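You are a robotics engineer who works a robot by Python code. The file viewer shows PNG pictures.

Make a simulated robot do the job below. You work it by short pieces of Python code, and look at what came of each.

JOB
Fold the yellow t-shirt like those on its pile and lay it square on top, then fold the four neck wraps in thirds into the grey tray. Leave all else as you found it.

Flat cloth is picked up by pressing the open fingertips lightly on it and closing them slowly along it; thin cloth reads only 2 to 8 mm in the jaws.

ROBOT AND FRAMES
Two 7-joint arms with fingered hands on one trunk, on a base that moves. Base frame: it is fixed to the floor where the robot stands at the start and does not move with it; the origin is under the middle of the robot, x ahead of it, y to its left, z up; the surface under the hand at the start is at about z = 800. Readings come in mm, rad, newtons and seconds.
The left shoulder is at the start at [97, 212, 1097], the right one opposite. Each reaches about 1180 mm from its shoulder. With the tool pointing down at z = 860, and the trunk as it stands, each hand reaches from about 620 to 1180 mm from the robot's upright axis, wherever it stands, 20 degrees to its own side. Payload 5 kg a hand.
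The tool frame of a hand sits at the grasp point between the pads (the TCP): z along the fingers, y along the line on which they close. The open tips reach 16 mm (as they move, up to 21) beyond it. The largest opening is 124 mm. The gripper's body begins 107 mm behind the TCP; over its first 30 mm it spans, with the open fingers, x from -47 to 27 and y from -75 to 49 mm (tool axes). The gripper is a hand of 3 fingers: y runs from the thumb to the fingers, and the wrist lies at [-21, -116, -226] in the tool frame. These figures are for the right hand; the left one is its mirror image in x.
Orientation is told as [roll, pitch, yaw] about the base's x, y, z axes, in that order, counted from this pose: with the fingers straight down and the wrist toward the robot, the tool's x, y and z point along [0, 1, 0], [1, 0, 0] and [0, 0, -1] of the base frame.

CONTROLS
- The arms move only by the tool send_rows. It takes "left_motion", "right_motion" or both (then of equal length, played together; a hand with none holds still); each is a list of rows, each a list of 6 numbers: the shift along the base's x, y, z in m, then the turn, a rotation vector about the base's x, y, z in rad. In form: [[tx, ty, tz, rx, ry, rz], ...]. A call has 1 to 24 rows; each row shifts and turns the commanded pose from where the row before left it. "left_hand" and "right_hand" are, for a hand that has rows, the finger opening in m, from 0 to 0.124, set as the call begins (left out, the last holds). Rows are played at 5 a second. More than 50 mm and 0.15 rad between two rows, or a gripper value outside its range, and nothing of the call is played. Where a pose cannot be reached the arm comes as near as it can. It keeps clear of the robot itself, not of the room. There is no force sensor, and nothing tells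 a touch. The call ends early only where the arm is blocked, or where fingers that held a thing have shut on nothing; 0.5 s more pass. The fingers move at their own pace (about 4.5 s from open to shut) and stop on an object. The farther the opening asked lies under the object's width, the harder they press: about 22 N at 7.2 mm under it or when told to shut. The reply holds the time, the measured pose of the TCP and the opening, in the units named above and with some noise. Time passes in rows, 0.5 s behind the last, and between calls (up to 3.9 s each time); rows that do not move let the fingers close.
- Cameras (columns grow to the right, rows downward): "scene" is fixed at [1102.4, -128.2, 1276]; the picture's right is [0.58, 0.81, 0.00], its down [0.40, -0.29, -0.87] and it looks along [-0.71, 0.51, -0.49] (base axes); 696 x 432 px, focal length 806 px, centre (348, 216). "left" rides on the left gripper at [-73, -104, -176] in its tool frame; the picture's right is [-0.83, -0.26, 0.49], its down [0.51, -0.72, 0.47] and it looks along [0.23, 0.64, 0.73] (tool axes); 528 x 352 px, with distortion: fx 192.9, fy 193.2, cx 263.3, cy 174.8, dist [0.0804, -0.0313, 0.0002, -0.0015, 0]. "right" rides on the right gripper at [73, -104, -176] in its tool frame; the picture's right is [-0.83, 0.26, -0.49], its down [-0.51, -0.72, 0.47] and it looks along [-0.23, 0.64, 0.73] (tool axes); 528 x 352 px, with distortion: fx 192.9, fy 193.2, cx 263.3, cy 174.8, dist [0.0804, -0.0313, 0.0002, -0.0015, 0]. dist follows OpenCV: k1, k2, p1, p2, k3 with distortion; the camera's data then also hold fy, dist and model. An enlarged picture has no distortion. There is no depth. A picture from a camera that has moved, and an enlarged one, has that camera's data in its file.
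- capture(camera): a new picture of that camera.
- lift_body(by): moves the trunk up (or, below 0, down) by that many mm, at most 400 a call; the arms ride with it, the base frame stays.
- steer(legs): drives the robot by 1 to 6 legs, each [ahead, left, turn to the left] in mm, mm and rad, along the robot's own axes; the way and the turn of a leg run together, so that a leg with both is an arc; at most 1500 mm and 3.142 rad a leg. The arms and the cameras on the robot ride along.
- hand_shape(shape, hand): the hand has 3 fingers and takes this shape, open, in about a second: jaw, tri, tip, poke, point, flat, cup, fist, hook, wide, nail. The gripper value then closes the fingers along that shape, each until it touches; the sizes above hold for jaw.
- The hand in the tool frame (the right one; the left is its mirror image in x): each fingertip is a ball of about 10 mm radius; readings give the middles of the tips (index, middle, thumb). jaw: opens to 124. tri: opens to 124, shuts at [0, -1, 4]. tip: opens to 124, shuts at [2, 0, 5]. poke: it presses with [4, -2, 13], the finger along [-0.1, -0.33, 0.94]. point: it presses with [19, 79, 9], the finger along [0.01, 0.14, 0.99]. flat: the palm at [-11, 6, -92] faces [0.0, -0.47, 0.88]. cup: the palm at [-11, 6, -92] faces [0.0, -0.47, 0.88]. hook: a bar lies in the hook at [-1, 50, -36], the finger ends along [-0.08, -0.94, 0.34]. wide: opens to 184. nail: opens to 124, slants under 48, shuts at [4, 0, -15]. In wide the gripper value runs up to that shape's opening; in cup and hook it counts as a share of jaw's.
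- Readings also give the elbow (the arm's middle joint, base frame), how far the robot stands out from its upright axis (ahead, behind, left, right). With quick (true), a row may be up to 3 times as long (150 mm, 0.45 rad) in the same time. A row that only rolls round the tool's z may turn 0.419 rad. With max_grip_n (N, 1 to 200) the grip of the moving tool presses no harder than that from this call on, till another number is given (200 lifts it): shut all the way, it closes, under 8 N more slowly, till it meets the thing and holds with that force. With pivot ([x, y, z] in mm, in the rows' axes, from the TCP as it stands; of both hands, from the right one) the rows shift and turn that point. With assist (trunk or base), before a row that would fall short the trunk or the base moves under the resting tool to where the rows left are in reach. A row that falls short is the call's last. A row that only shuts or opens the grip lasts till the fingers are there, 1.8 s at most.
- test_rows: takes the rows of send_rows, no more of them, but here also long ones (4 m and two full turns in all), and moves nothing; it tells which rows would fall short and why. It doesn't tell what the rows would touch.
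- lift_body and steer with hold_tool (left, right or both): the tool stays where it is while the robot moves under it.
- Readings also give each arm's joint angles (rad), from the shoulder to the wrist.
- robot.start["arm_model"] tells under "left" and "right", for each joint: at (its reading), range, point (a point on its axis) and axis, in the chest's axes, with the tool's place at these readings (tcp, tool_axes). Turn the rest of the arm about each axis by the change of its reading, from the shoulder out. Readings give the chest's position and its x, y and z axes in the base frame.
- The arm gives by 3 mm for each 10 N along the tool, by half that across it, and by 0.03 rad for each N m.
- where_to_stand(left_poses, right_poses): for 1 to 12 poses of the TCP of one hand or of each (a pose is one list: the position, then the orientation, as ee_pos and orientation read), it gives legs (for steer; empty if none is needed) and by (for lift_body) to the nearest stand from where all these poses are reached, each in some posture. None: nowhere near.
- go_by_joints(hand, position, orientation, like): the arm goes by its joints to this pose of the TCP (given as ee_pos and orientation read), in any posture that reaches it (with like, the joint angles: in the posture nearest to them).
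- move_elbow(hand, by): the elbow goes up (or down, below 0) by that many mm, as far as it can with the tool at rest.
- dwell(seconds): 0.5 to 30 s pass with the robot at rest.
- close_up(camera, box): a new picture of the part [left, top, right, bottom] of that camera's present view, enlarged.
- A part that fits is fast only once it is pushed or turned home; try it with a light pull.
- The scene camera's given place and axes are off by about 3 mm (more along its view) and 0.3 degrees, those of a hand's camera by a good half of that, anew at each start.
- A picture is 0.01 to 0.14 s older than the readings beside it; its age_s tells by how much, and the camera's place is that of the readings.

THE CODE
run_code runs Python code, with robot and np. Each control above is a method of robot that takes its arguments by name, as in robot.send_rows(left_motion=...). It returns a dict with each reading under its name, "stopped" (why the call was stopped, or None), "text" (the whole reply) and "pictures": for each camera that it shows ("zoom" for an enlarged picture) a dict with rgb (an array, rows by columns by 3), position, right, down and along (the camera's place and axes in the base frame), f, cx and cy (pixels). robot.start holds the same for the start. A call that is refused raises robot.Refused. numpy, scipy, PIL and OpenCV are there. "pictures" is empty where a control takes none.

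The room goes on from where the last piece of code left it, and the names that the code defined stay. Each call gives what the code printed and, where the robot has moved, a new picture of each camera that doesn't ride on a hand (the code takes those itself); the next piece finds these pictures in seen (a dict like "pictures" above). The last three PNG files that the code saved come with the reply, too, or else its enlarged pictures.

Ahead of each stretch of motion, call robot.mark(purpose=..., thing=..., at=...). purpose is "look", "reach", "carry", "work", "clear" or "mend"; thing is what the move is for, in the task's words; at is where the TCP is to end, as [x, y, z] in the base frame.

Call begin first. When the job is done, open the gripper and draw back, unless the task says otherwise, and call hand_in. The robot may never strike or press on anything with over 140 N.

Request:
begin()

```text
The code runs in /workdir/runs/start0.
clock: 0.0
left_ee_pos: [542.4, 478.9, 925.1]
left_orientation: [-0.004, 0.0, 0.002]
left_width: 123.6
left_shape: jaw
left_fingertips: [[-9.6, 70.2, 3.6], [15.2, 70.8, 5.2], [0.3, -71.7, 1.3]]
left_joint angles: [0.49, 1.084, 0.604, 2.302, 1.164, -1.63, 0.407]
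left_elbow: [98.9, 644.0, 888.9]
right_ee_pos: [709.6, 2.2, 1012.3]
right_orientation: [-0.002, 0.007, 0.005]
right_width: 123.8
right_shape: jaw
right_fingertips: [[9.4, 70.4, 4.2], [-15.4, 71.4, 5.0], [-0.1, -72.7, 2.3]]
right_joint angles: [2.232, 0.567, -1.299, 2.014, 1.091, -1.712, 1.335]
right_elbow: [518.2, -439.8, 1123.9]
trunk travel left (down, up): [-286.0, 277.0]
robot x, y, heading: [0.1, -0.3, -0.007]
stands out: [810.0, 300.0, 740.0, 520.0]
chest position: [80.5, -0.0, 1108.9]
chest axes: [[0.8129, -0.0001, -0.5825], [0.0001, 1.0, 0.0], [0.5825, 0.0, 0.8129]]
at 0 s; pictures: scene
```

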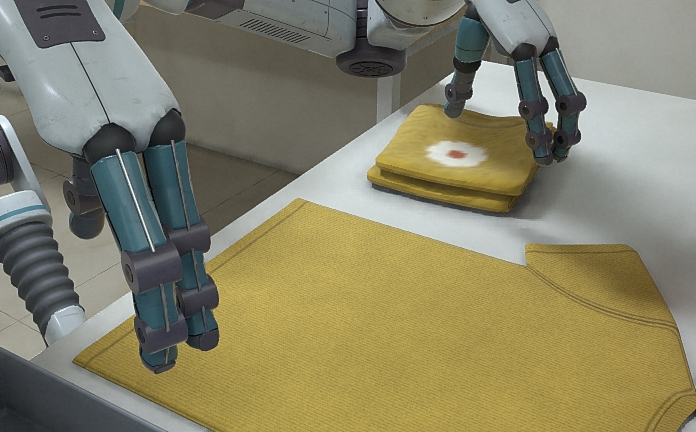

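```python
from PIL import Image
import json
print(robot.start.keys())
print(robot.start['arm_model'])
pics={}
for c in ['scene','left','right']:
    r=robot.capture(camera=c)
    p=r['pictures'][c]
    pics[c]=p
    print(c,{k:v for k,v in p.items() if k!='rgb'})
    Image.fromarray(p['rgb']).resize((p['rgb'].shape[1]*2,p['rgb'].shape[0]*2),Image.LANCZOS).save(f'{c}0.png')
print(r['text'])
```

```text
dict_keys(['stopped', 'text', 'clock', 'left_ee_pos', 'left_orientation', 'left_width', 'left_shape', 'left_fingertips', 'left_joint angles', 'left_elbow', 'right_ee_pos', 'right_orientation', 'right_width', 'right_shape', 'right_fingertips', 'right_joint angles', 'right_elbow', 'trunk travel left (down, up)', 'robot x, y, heading', 'stands out', 'chest position', 'chest axes', 'pictures', 'arm_model'])
{'left': {'at': [0.49061, 1.08315, 0.60301, 2.30139, 1.16483, -1.62979, 0.40719], 'range': [[-1.15192, 2.96706], [-0.40143, 2.56563], [-2.56563, 2.56563], [0.03491, 2.51327], [-2.86234, 2.86234], [-2.00713, 2.00713], [-3.00197, 3.00197]], 'point': [[20.0, 127.9, 0.0], [20.0, 211.7, 0.0], [51.7, 338.5, -59.3], [143.2, 643.9, -167.9], [191.6, 618.6, -32.7], [257.1, 500.9, 235.7], [309.5, 500.9, 219.3]], 'axis': [[0.0, -1.0, 0.0], [0.882, 0.0, 0.4712], [-0.2208, -0.8835, 0.4132], [0.8431, -0.3858, -0.3745], [-0.2178, 0.3917, -0.8939], [-0.1187, -0.9198, -0.3741], [-0.9542, 0.0015, 0.2991]], 'slides': [False, False, False, False, False, False, False], 'tcp': [482.5, 479.1, 119.8], 'tool_axes': [[0.0002, 1.0, -0.0041], [0.8132, 0.0022, 0.582], [0.582, -0.0035, -0.8132]]}, 'right': {'at': [2.23297, 0.56776, -1.29783, 2.01411, 1.09031, -1.71147, 1.33553], 'range': [[-1.15192, 2.96706], [-0.40143, 2.56563], [-2.56563, 2.56563], [0.03491, 2.51327], [-2.86234, 2.86234], [-2.00713, 2.00713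], [-3.00197, 3.00197]], 'point': [[20.0, -128.0, 0.0], [20.0, -211.7, 0.0], [115.4, -288.9, 74.4], [346.8, -439.9, 267.0], [362.8, -308.6, 328.4], [343.0, -19.1, 405.7], [395.3, -19.0, 388.8]], 'axis': [[0.0, -1.0, 0.0], [0.6148, 0.0, -0.7887], [0.6649, -0.5378, 0.5183], [-0.7064, -0.2273, 0.6703], [-0.066, 0.9641, 0.2574], [0.2984, -0.227, 0.927], [0.952, 0.0014, -0.3061]], 'slides': [False, False, False, False, False, False, False], 'tcp': [567.5, 2.4, 287.9], 'tool_axes': [[-0.0032, 1.0, -0.0054], [0.8174, 0.0058, 0.5761], [0.5761, -0.0026, -0.8174]]}}
scene {'position': array([1102.4, -128.2, 1276. ]), 'right': array([0.5829, 0.8125, 0.    ]), 'down': array([ 0.4016, -0.2881, -0.8693]), 'along': array([-0.7064,  0.5067, -0.4942]), 'f': 806.1, 'cx': 348.0, 'cy': 216.0, 'age_s': 0.035}
left {'position': array([ 437.3,  406.9, 1101. ]), 'right': array([-0.2603, -0.8331, -0.4881]), 'down': array([-0.723 ,  0.5033, -0.4733]), 'along': array([ 0.6399,  0.2297, -0.7334]), 'f': 192.9, 'cx': 263.3, 'cy': 174.8, 'fy': 193.2, 'dist': array([ 0.0804, -0.0313,  0.0002, -0.0015,  0.    ]), 'model': 'radial', 'age_s': 0.053}
right {'position': array([ 605.6,   75.3, 1189.6]), 'right': array([ 0.2707, -0.8267,  0.4933]), 'down': array([-0.7223, -0.5131, -0.4637]), 'along': array([ 0.6364, -0.2309, -0.736 ]), 'f': 192.9, 'cx': 263.3, 'cy': 174.8, 'fy': 193.2, 'dist': array([ 0.0804, -0.0313,  0.0002, -0.0015,  0.    ]), 'model': 'radial', 'age_s': 0.041}
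taken
at 0 s; pictures: scene0.png, left0.png, right0.png
```

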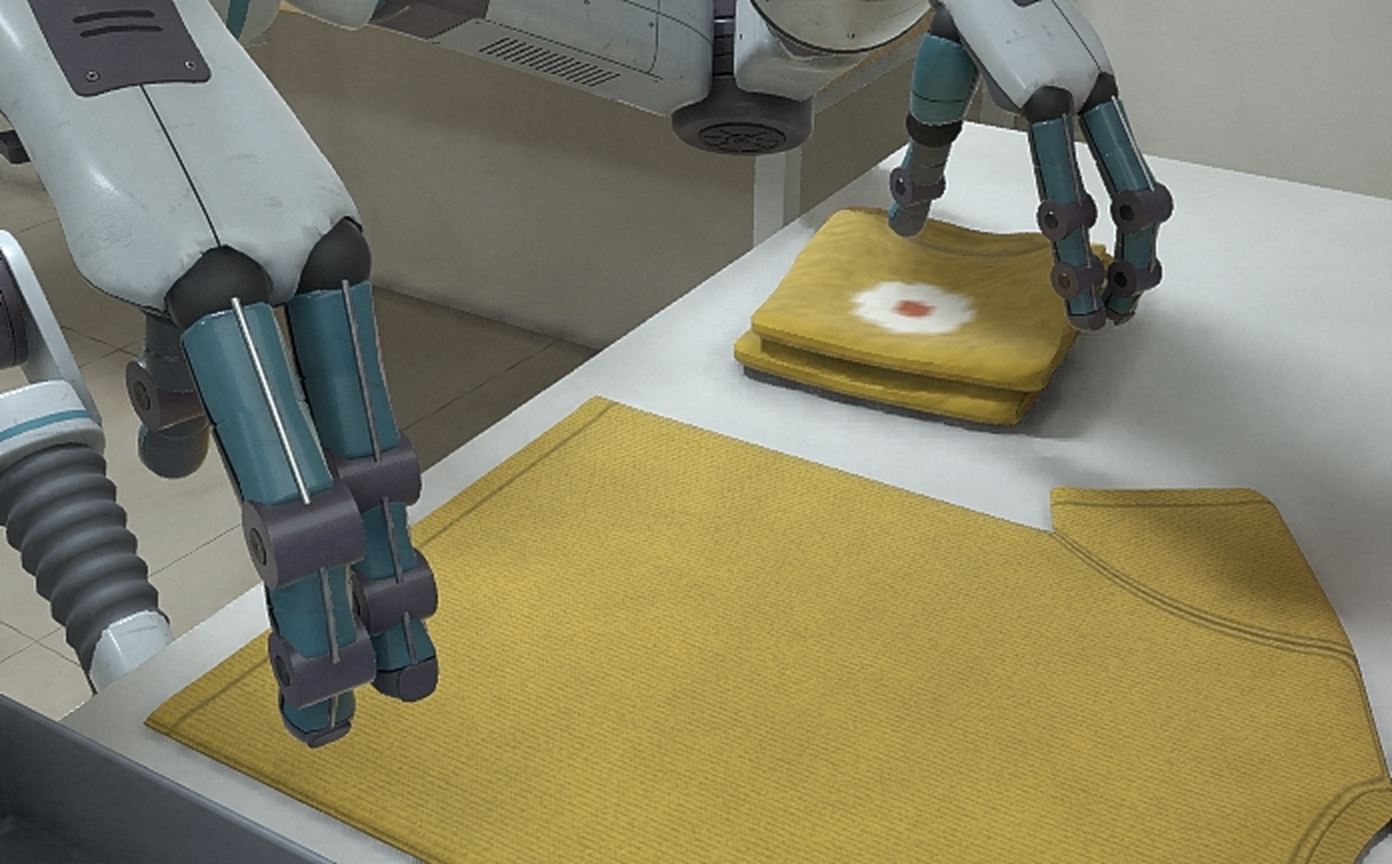

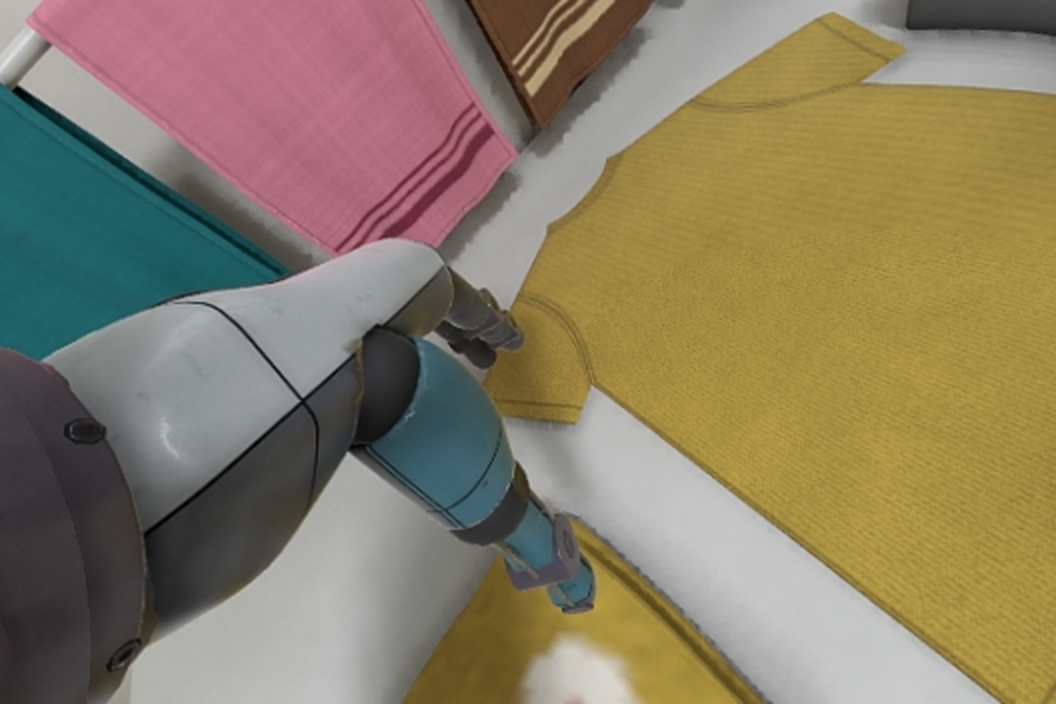

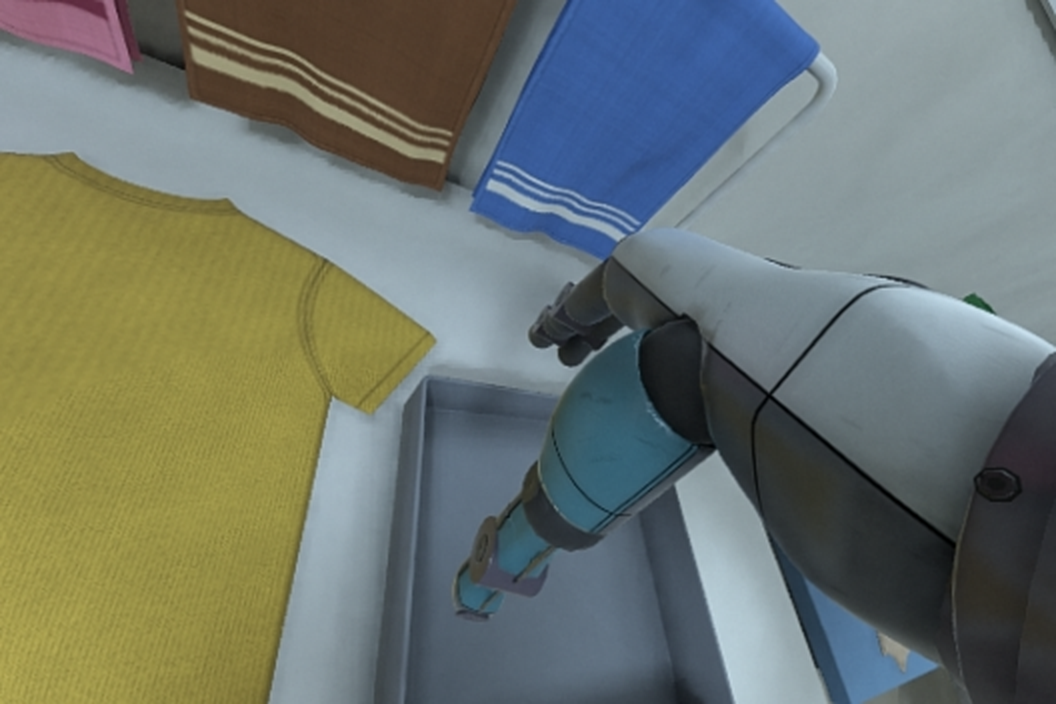

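```python
import cv2
def proj(p,P):
    P=np.asarray(P,float)
    d=P-np.array(p['position'])
    x=d@np.array(p['right']);y=d@np.array(p['down']);z=d@np.array(p['along'])
    z=np.where(z<1,np.nan,z)
    x=x/z;y=y/z
    if 'dist' in p and p['dist'] is not None:
        k1,k2,p1,p2,k3=p['dist'];r2=x*x+y*y
        bad=r2>3.2
        rad=1+k1*r2+k2*r2*r2+k3*r2**3
        xd=x*rad+2*p1*x*y+p2*(r2+2*x*x);yd=y*rad+p1*(r2+2*y*y)+2*p2*x*y
        x=np.where(bad,np.nan,xd);y=np.where(bad,np.nan,yd)
    return np.stack([p['cx']+p['f']*x,p['cy']+p.get('fy',p['f'])*y],-1)
def ray(p,u,v):
    x=(u-p['cx'])/p['f'];y=(v-p['cy'])/p.get('fy',p['f'])
    if 'dist' in p and p['dist'] is not None:
        k1,k2,p1,p2,k3=p['dist'];xd,yd=x,y
        for _ in range(50):
            r2=x*x+y*y;rad=1+k1*r2+k2*r2*r2+k3*r2**3
            x=(xd-(2*p1*x*y+p2*(r2+2*x*x)))/rad;y=(yd-(p1*(r2+2*y*y)+2*p2*x*y))/rad
    d=x*np.array(p['right'])+y*np.array(p['down'])+np.array(p['along'])
    return np.array(p['position']),d/np.linalg.norm(d)
def onz(p,u,v,z=800):
    o,d=ray(p,u,v);return o+d*(z-o[2])/d[2]
def onx(p,u,v,x):
    o,d=ray(p,u,v);return o+d*(x-o[0])/d[0]
def tri(*obs):
    A=np.zeros((3,3));b=np.zeros(3);R=[]
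    for p,u,v in obs:
        o,d=ray(p,u,v);M=np.eye(3)-np.outer(d,d);A+=M;b+=M@o;R.append((o,M))
    X=np.linalg.solve(A,b)
    return X,[round(float(np.linalg.norm(M@(X-o))),1) for o,M in R]
def ortho(p,z=800,xr=(300,1200),yr=(-600,900),s=1.0,grid=100,name=None):
    xs=np.arange(xr[1],xr[0],-1/s);ys=np.arange(yr[1],yr[0],-1/s)
    X,Y=np.meshgrid(xs,ys,indexing='ij')
    uv=proj(p,np.stack([X,Y,np.full_like(X,z)],-1));uv=np.nan_to_num(uv,nan=-100).astype(np.float32)
    im=cv2.remap(np.ascontiguousarray(p['rgb']),uv[...,0],uv[...,1],cv2.INTER_CUBIC)
    if grid:
        ov=im.copy()
        for x in range(int(np.ceil(xr[0]/grid))*grid,int(xr[1])+1,grid):
            r=int(round((xr[1]-x)*s));cv2.line(ov,(0,r),(im.shape[1],r),(255,0,0),1)
        for y in range(int(np.ceil(yr[0]/grid))*grid,int(yr[1])+1,grid):
            c=int(round((yr[1]-y)*s));cv2.line(ov,(c,0),(c,im.shape[0]),(255,0,0),1)
        im=cv2.addWeighted(ov,0.35,im,0.65,0)
        for x in range(int(np.ceil(xr[0]/grid))*grid,int(xr[1])+1,grid):
            cv2.putText(im,str(x),(2,int((xr[1]-x)*s)-2),0,0.4,(255,255,255),1)
        for y in range(int(np.ceil(yr[0]/grid))*grid,int(yr[1])+1,grid):
            cv2.putText(im,str(y),(int((yr[1]-y)*s)+2,12),0,0.4,(255,255,255),1)
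    if name: Image.fromarray(im).save(name)
    return im
for c in pics: ortho(pics[c],name=f'o_{c}.png')
```

```text
at 0 s; pictures: o_scene.png, o_left.png, o_right.png
```

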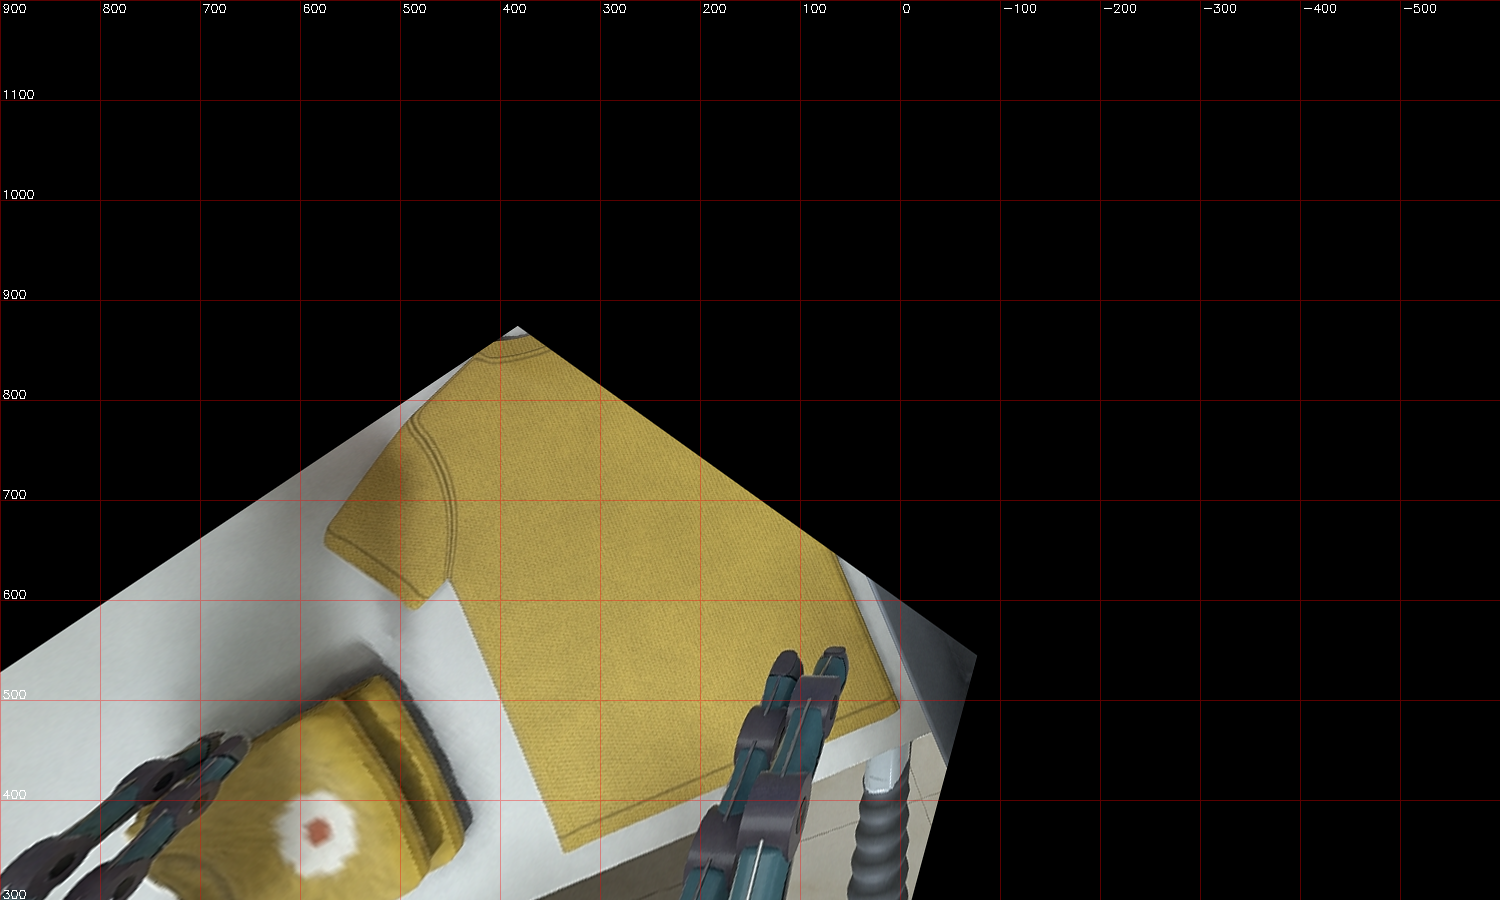

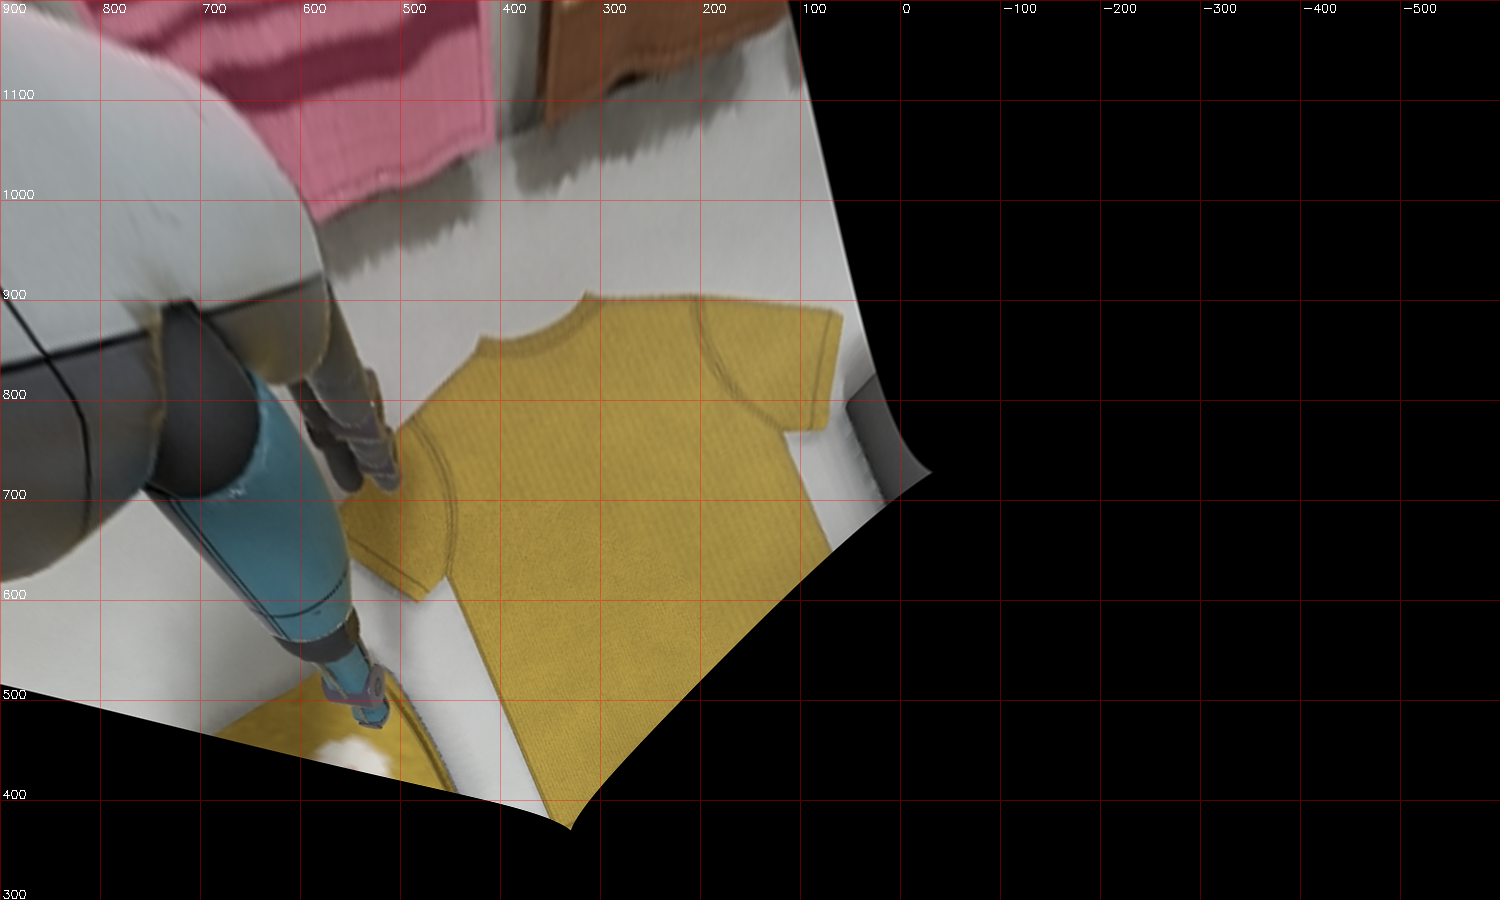

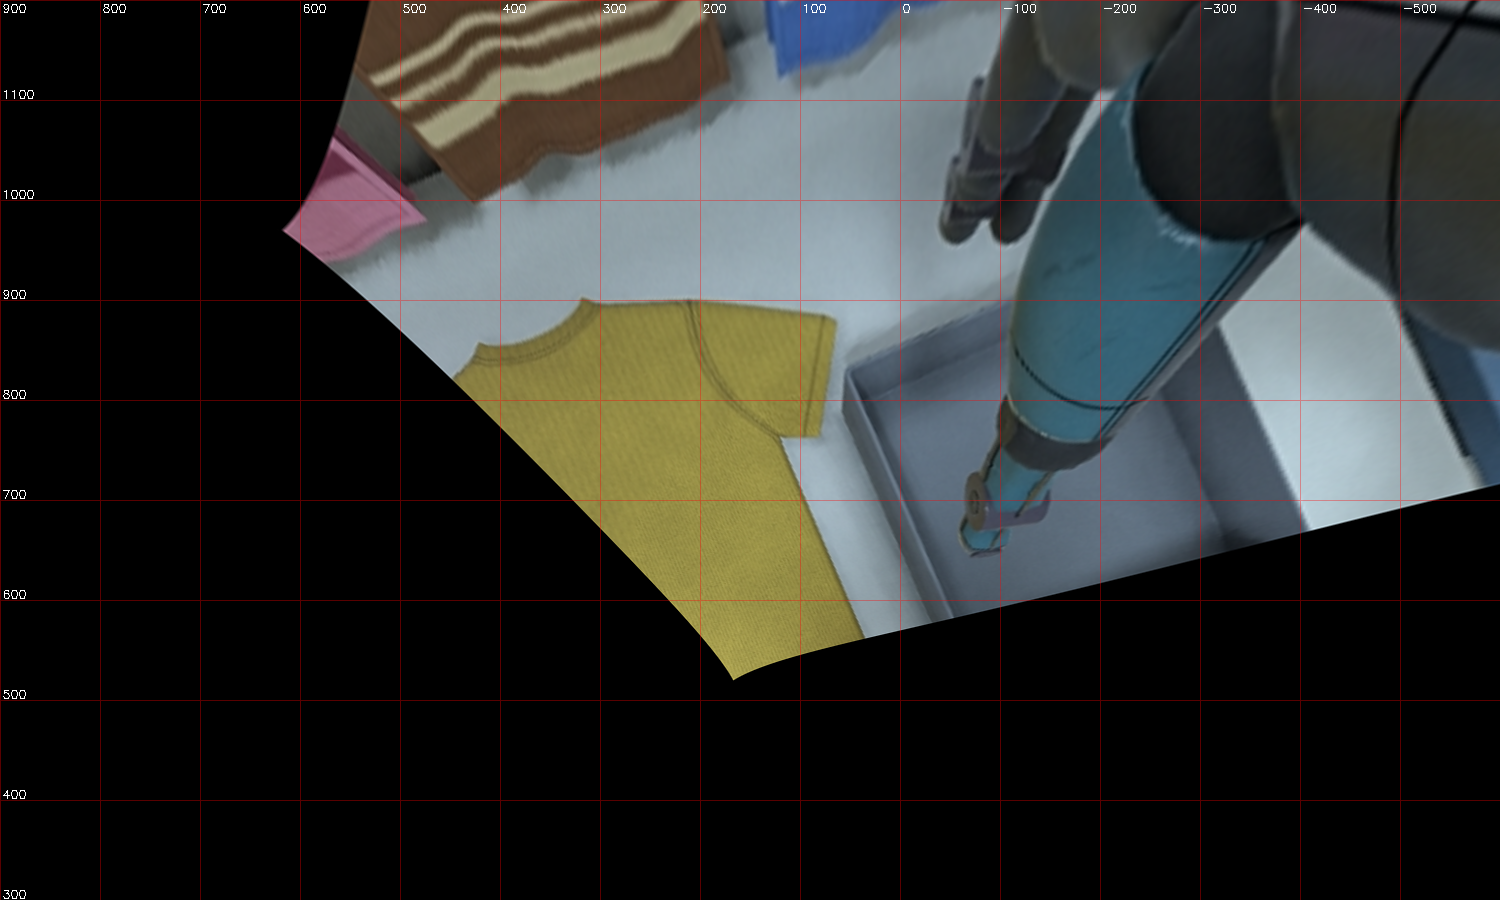

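```python
r=robot.close_up(camera='scene',box=[355,85,575,225]); zp=r['pictures']['zoom']; print(zp['rgb'].shape,{k:v for k,v in zp.items() if k!='rgb'})
Image.fromarray(zp['rgb']).resize((zp['rgb'].shape[1]*2,zp['rgb'].shape[0]*2),Image.LANCZOS).save('z1.png')
r=robot.close_up(camera='scene',box=[360,140,470,210]); zp2=r['pictures']['zoom']
Image.fromarray(zp2['rgb']).resize((zp2['rgb'].shape[1]*2,zp2['rgb'].shape[0]*2),Image.LANCZOS).save('z2.png')
r=robot.close_up(camera='scene',box=[460,140,570,220]); zp3=r['pictures']['zoom']
Image.fromarray(zp3['rgb']).resize((zp3['rgb'].shape[1]*2,zp3['rgb'].shape[0]*2),Image.LANCZOS).save('z3.png')
```

```text
(432, 696, 3) {'position': array([1102.4, -128.2, 1276. ]), 'right': array([0.5829, 0.8125, 0.    ]), 'down': array([ 0.4016, -0.2881, -0.8693]), 'along': array([-0.7064,  0.5067, -0.4942]), 'f': 2487.5, 'cx': -13.0, 'cy': 404.2, 'age_s': 0.035}
at 0 s; pictures: z1.png, z2.png, z3.png
```

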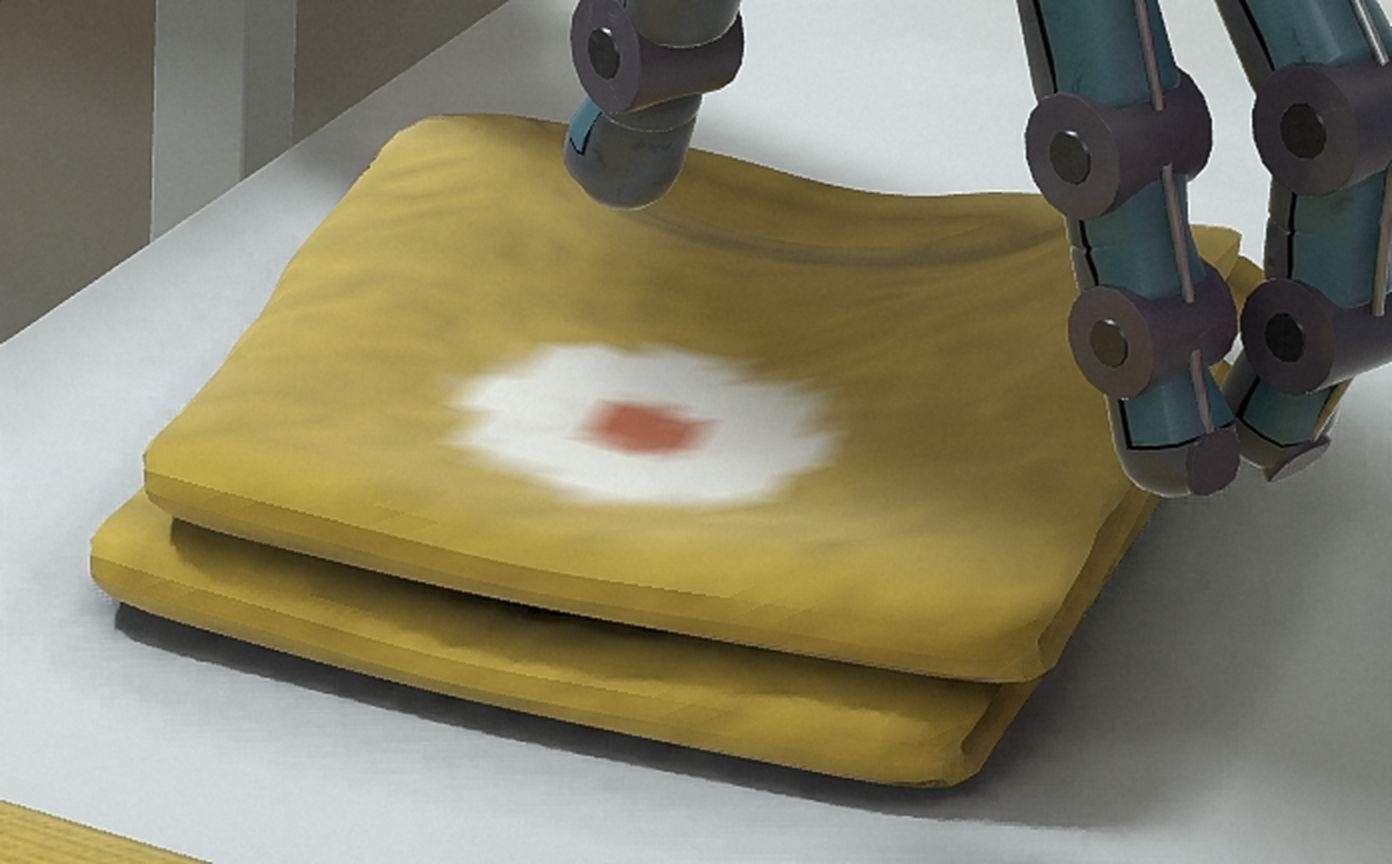

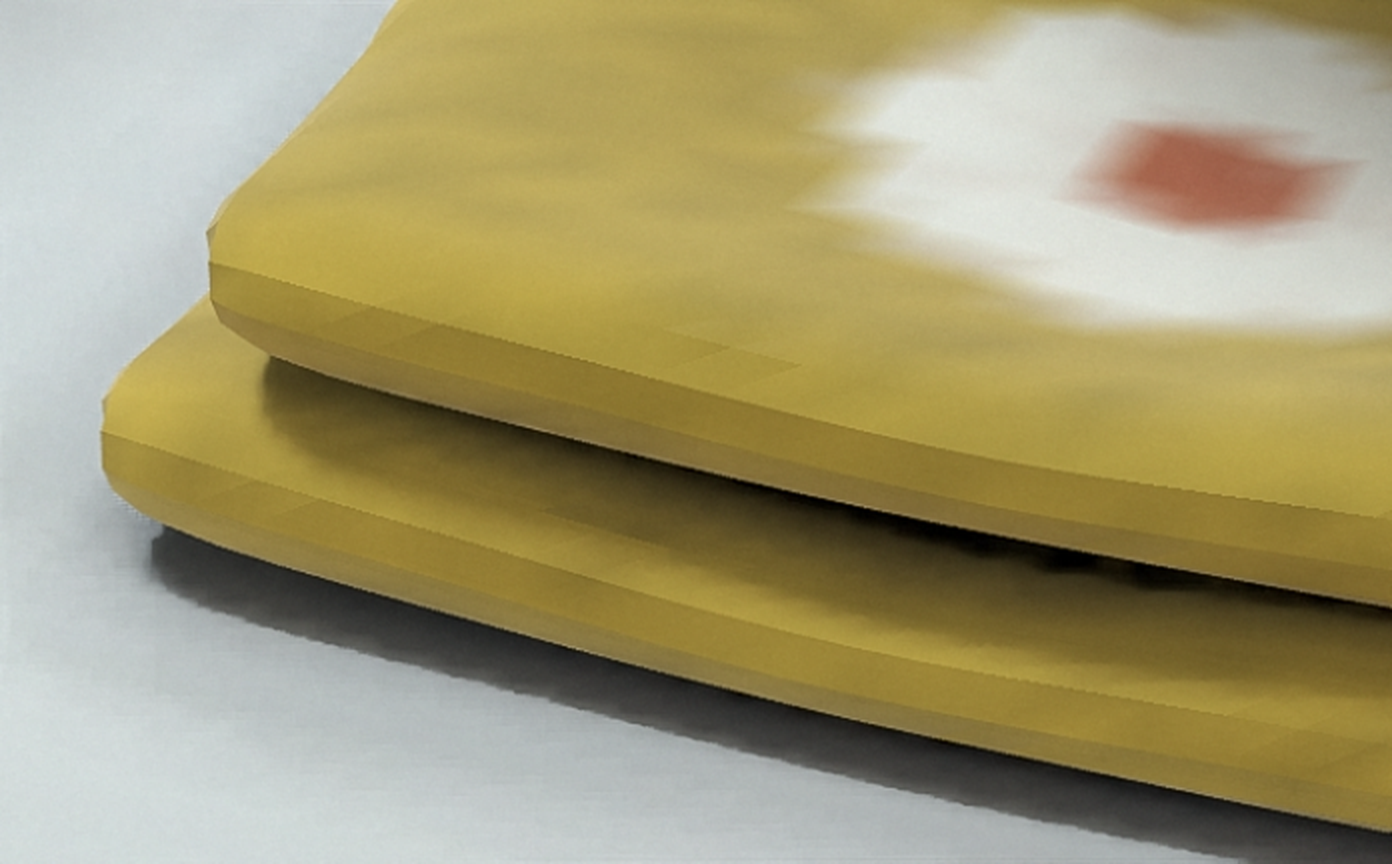

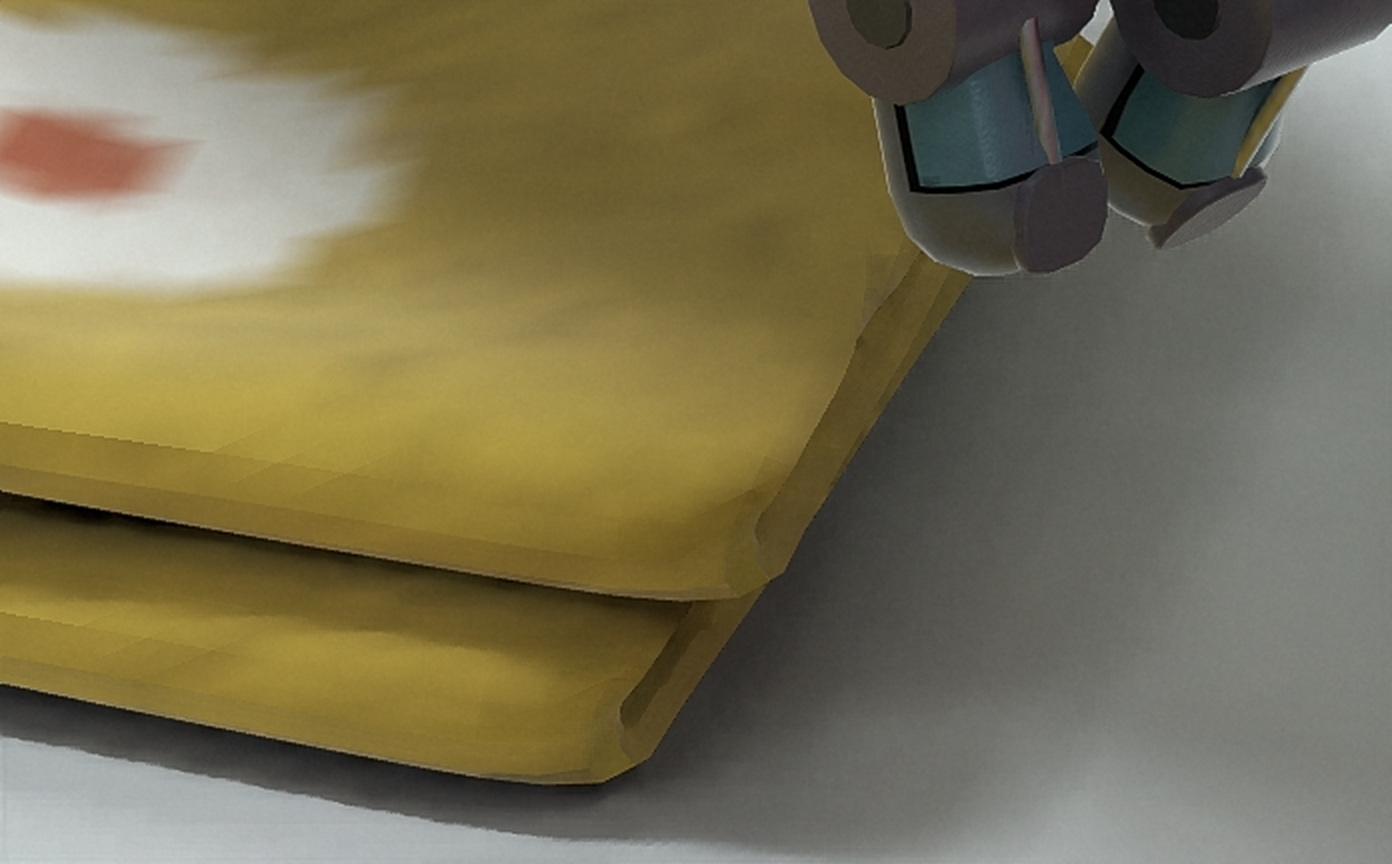

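```python
S=pics['scene'];L0=pics['left'];R0=pics['right']
a=onz(S,598/2,396/2);b=onz(S,145/2,721/2);c=onz(S,1051/2,531/2)
print(a,b,c,np.degrees(np.arctan2(*(c-a)[[1,0]])),np.degrees(np.arctan2((b-a)[0],-(b-a)[1])))
t1=onz(S,62/2,720/2);t2=onz(S,900/2,148/2);print(t1,t2,np.degrees(np.arctan2((t1-t2)[0],-(t1-t2)[1])))
TH=np.radians(23.0)
RT=np.array([[np.cos(TH),-np.sin(TH),0],[np.sin(TH),np.cos(TH),0],[0,0,1]])
def B(P): return np.asarray(P,float)@RT.T
def T(P): return np.asarray(P,float)@RT
def orthoT(p,z=800,ur=(380,1200),vr=(-700,700),s=1.0,grid=50,name=None,pts=None):
    q=dict(p)
    for k in ['position','right','down','along']: q[k]=T(p[k])
    im=ortho(q,z,ur,vr,s,grid)
    if pts is not None:
        for P in pts: cv2.circle(im,(int((vr[1]-P[1])*s),int((ur[1]-P[0])*s)),4,(0,255,255),1)
    if name: Image.fromarray(im).save(name)
    return im
# triangulate armpit
print(tri((S,1051/2,531/2),(L0,593/2,384/2)))
print(tri((L0,860/2,83/2),(R0,332/2,397/2)))
print(tri((L0,834/2,12/2),(R0,436/2,340/2)))
print(tri((L0,609/2,158/2),(R0,229/2,199/2)))
print(tri((L0,548/2,225/2),(R0,74/2,153/2)))
print('pink br',tri((L0,517/2,155/2),(R0,132/2,73/2)))
print('brown bl',tri((L0,539/2,128/2),(R0,190/2,97/2)))
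print('print',tri((S,913/2,308/2),(L0,572/2,705/2)))
orthoT(S,800,(400,1000),(-250,600),1.6,name='o1.png')
orthoT(S,850,(400,750),(100,550),2.5,name='o2.png')
orthoT(R0,800,(400,1200),(-850,250),1.2,name='o3.png')
```

```text
[349.6845505  336.72722655 800.        ] [491.95581973   1.68242837 800.        ] [621.35307649 452.40634641 800.        ] 23.064780023237567 23.007706868663686
[469.27330552 -28.7348911  800.        ] [120.73825643 793.27333866 800.        ] 22.97715481127675
(array([622.26815513, 452.2155208 , 800.85926264]), [0.7, 0.7])
(array([762.9691357 , 119.56343673, 801.20013295]), [1.5, 1.5])
(array([875.01473618,  63.07156792, 804.5228531 ]), [1.5, 1.5])
(array([899.78046192, 313.41975458, 802.71993611]), [0.6, 0.6])
(array([856.20693256, 417.67239601, 802.55877706]), [0.7, 0.7])
pink br (array([917.76991358, 406.75960761, 866.63501403]), [1.1, 1.1])
brown bl (array([931.87348299, 367.94316587, 868.17620447]), [2.4, 2.4])
print (array([429.55943975, 528.53207658, 839.66964439]), [3.9, 3.9])
at 0 s; pictures: o1.png, o2.png, o3.png
```

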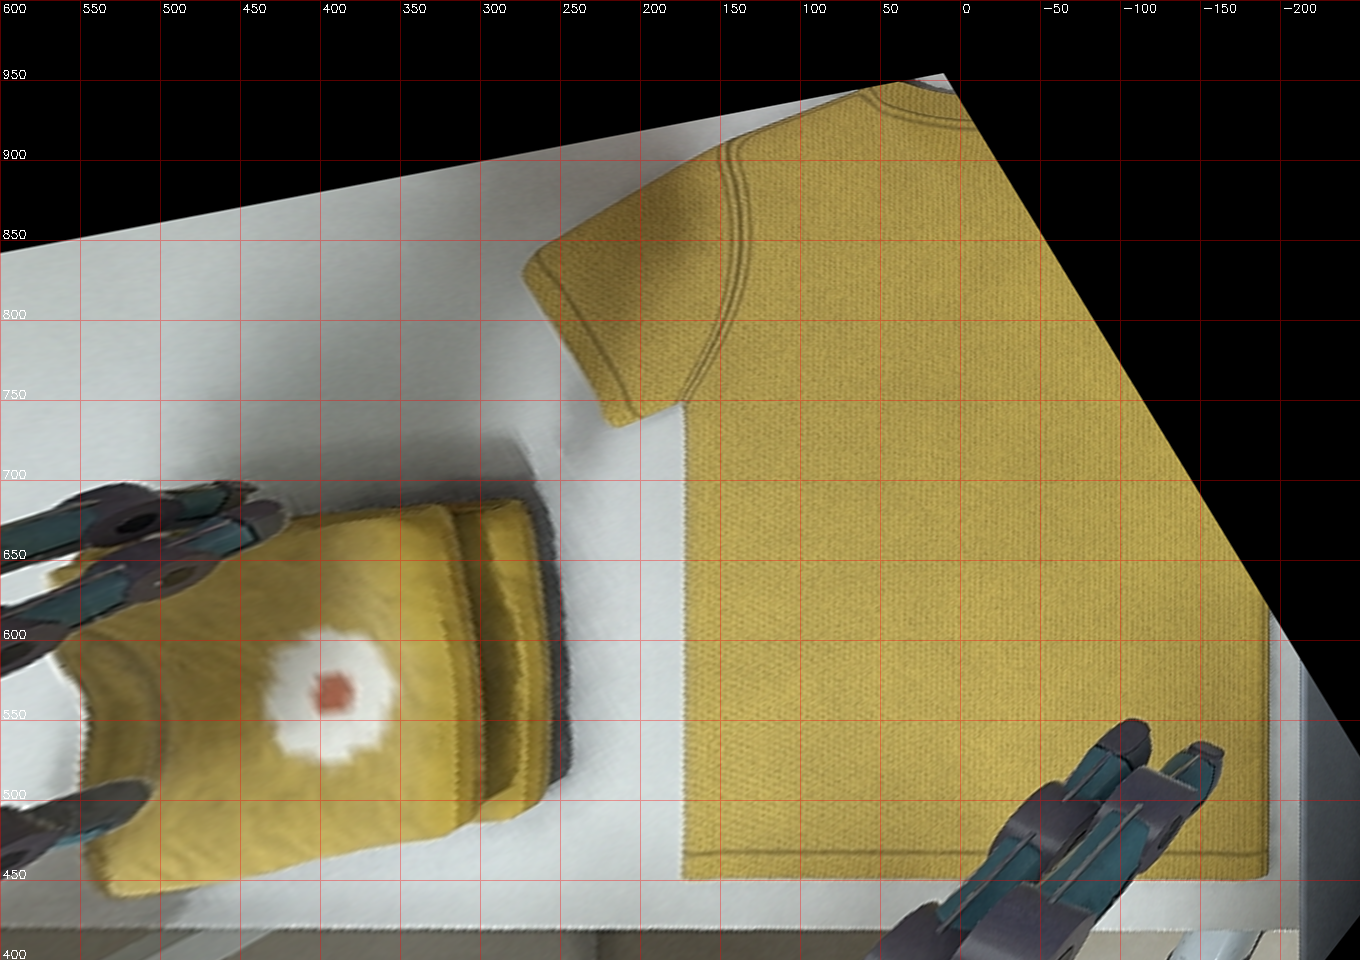

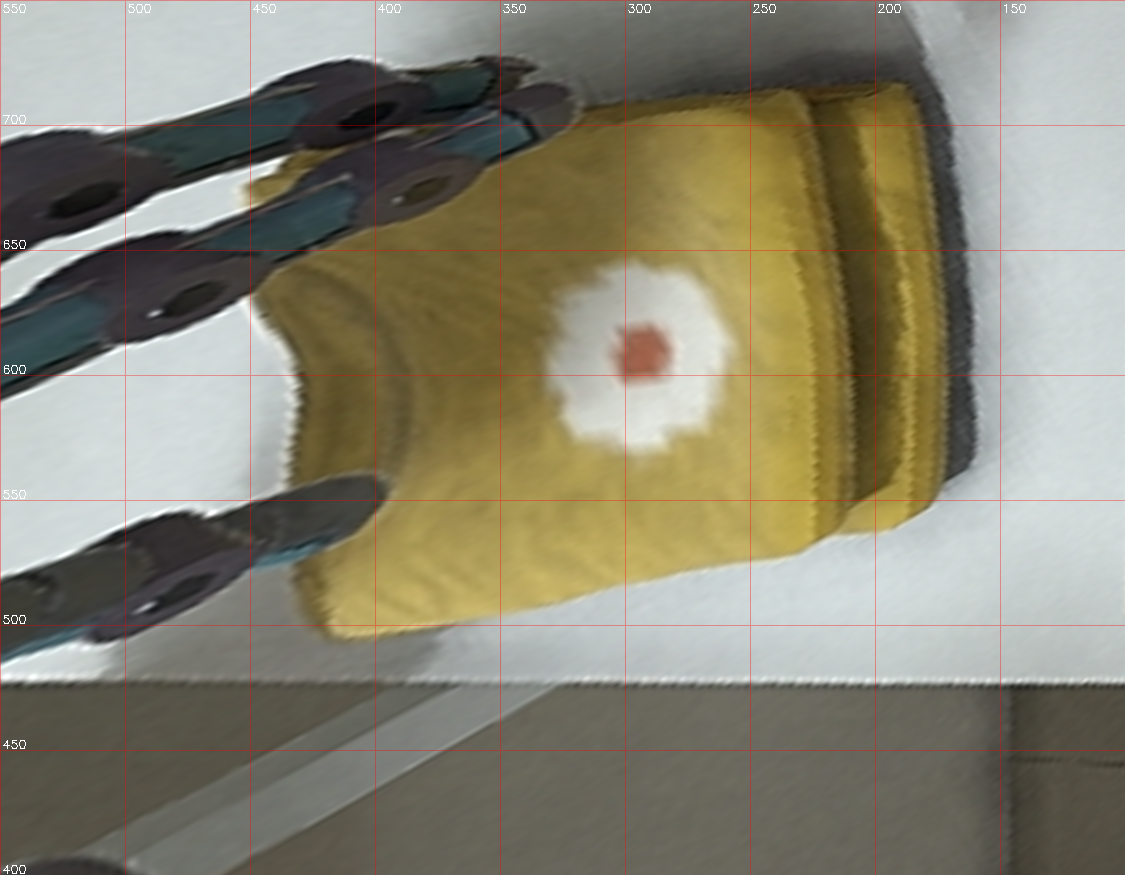

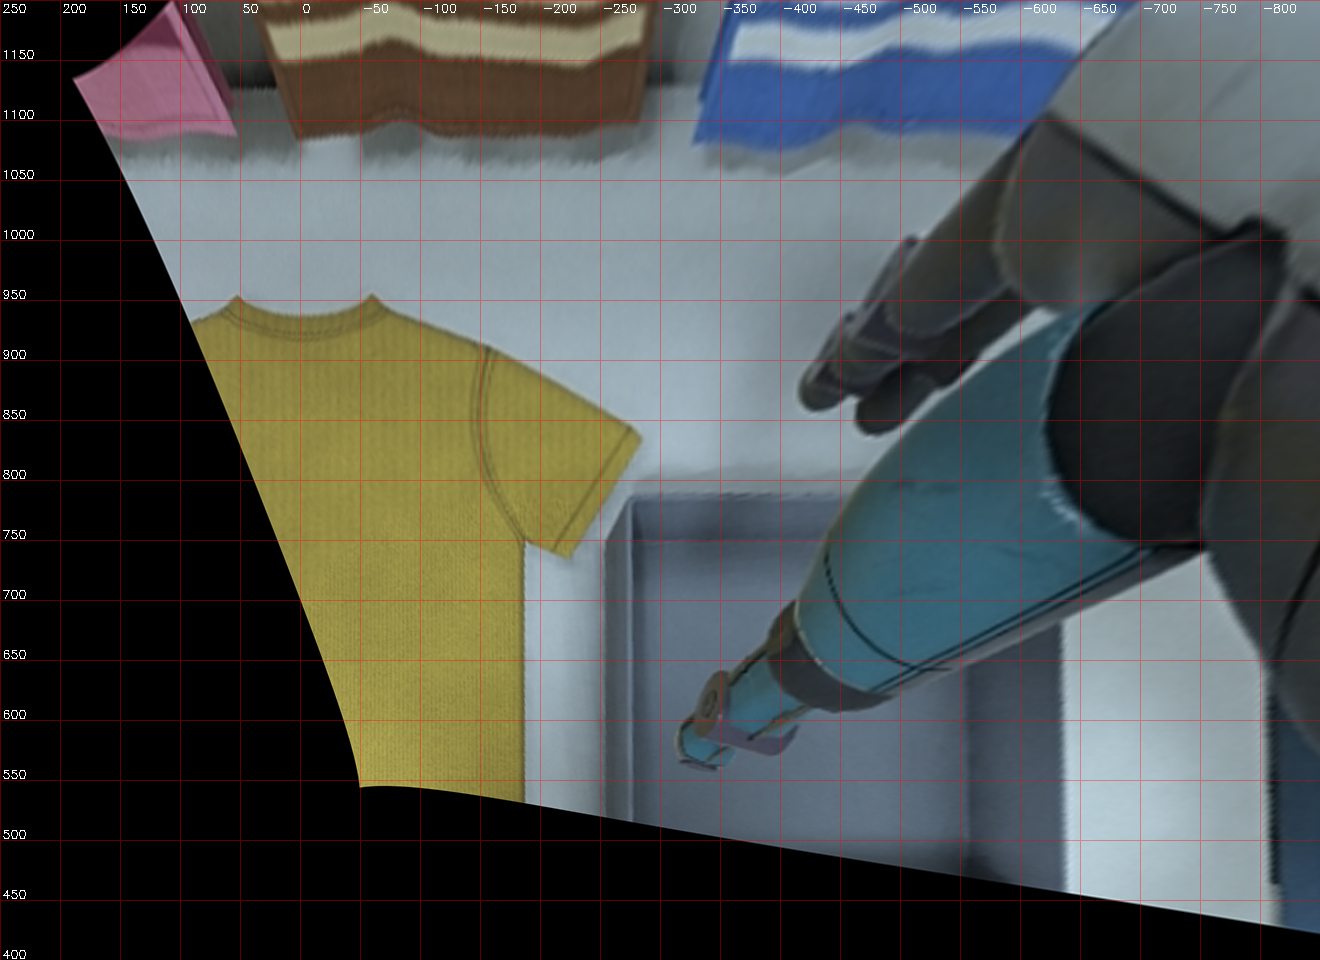

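```python
def zoom(cam,box,name=None,k=2):
    r=robot.close_up(camera=cam,box=box); z=r['pictures']['zoom']
    if name: Image.fromarray(z['rgb']).resize((int(z['rgb'].shape[1]*k),int(z['rgb'].shape[0]*k)),Image.LANCZOS).save(name)
    return z
zl1=zoom('left',[0,0,264,176],'z1.png')
zr1=zoom('right',[200,0,464,176],'z2.png')
zr2=zoom('right',[0,0,264,176],'z3.png')
for z in (zl1,zr1,zr2): print(z['rgb'].shape,{k:v for k,v in z.items() if k!='rgb'})
```

```text
(354, 528, 3) {'position': array([ 437.3,  406.9, 1101. ]), 'right': array([-0.2603, -0.8331, -0.4881]), 'down': array([-0.723 ,  0.5033, -0.4733]), 'along': array([ 0.6399,  0.2297, -0.7334]), 'f': 383.0, 'cx': 526.1, 'cy': 350.8, 'age_s': 0.053}
(354, 528, 3) {'position': array([ 605.6,   75.3, 1189.6]), 'right': array([ 0.2707, -0.8267,  0.4933]), 'down': array([-0.7223, -0.5131, -0.4637]), 'along': array([ 0.6364, -0.2309, -0.736 ]), 'f': 397.9, 'cx': 129.2, 'cy': 348.7, 'age_s': 0.041}
(354, 528, 3) {'position': array([ 605.6,   75.3, 1189.6]), 'right': array([ 0.2707, -0.8267,  0.4933]), 'down': array([-0.7223, -0.5131, -0.4637]), 'along': array([ 0.6364, -0.2309, -0.736 ]), 'f': 383.0, 'cx': 526.1, 'cy': 350.8, 'age_s': 0.041}
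at 0 s; pictures: z1.png, z2.png, z3.png
```

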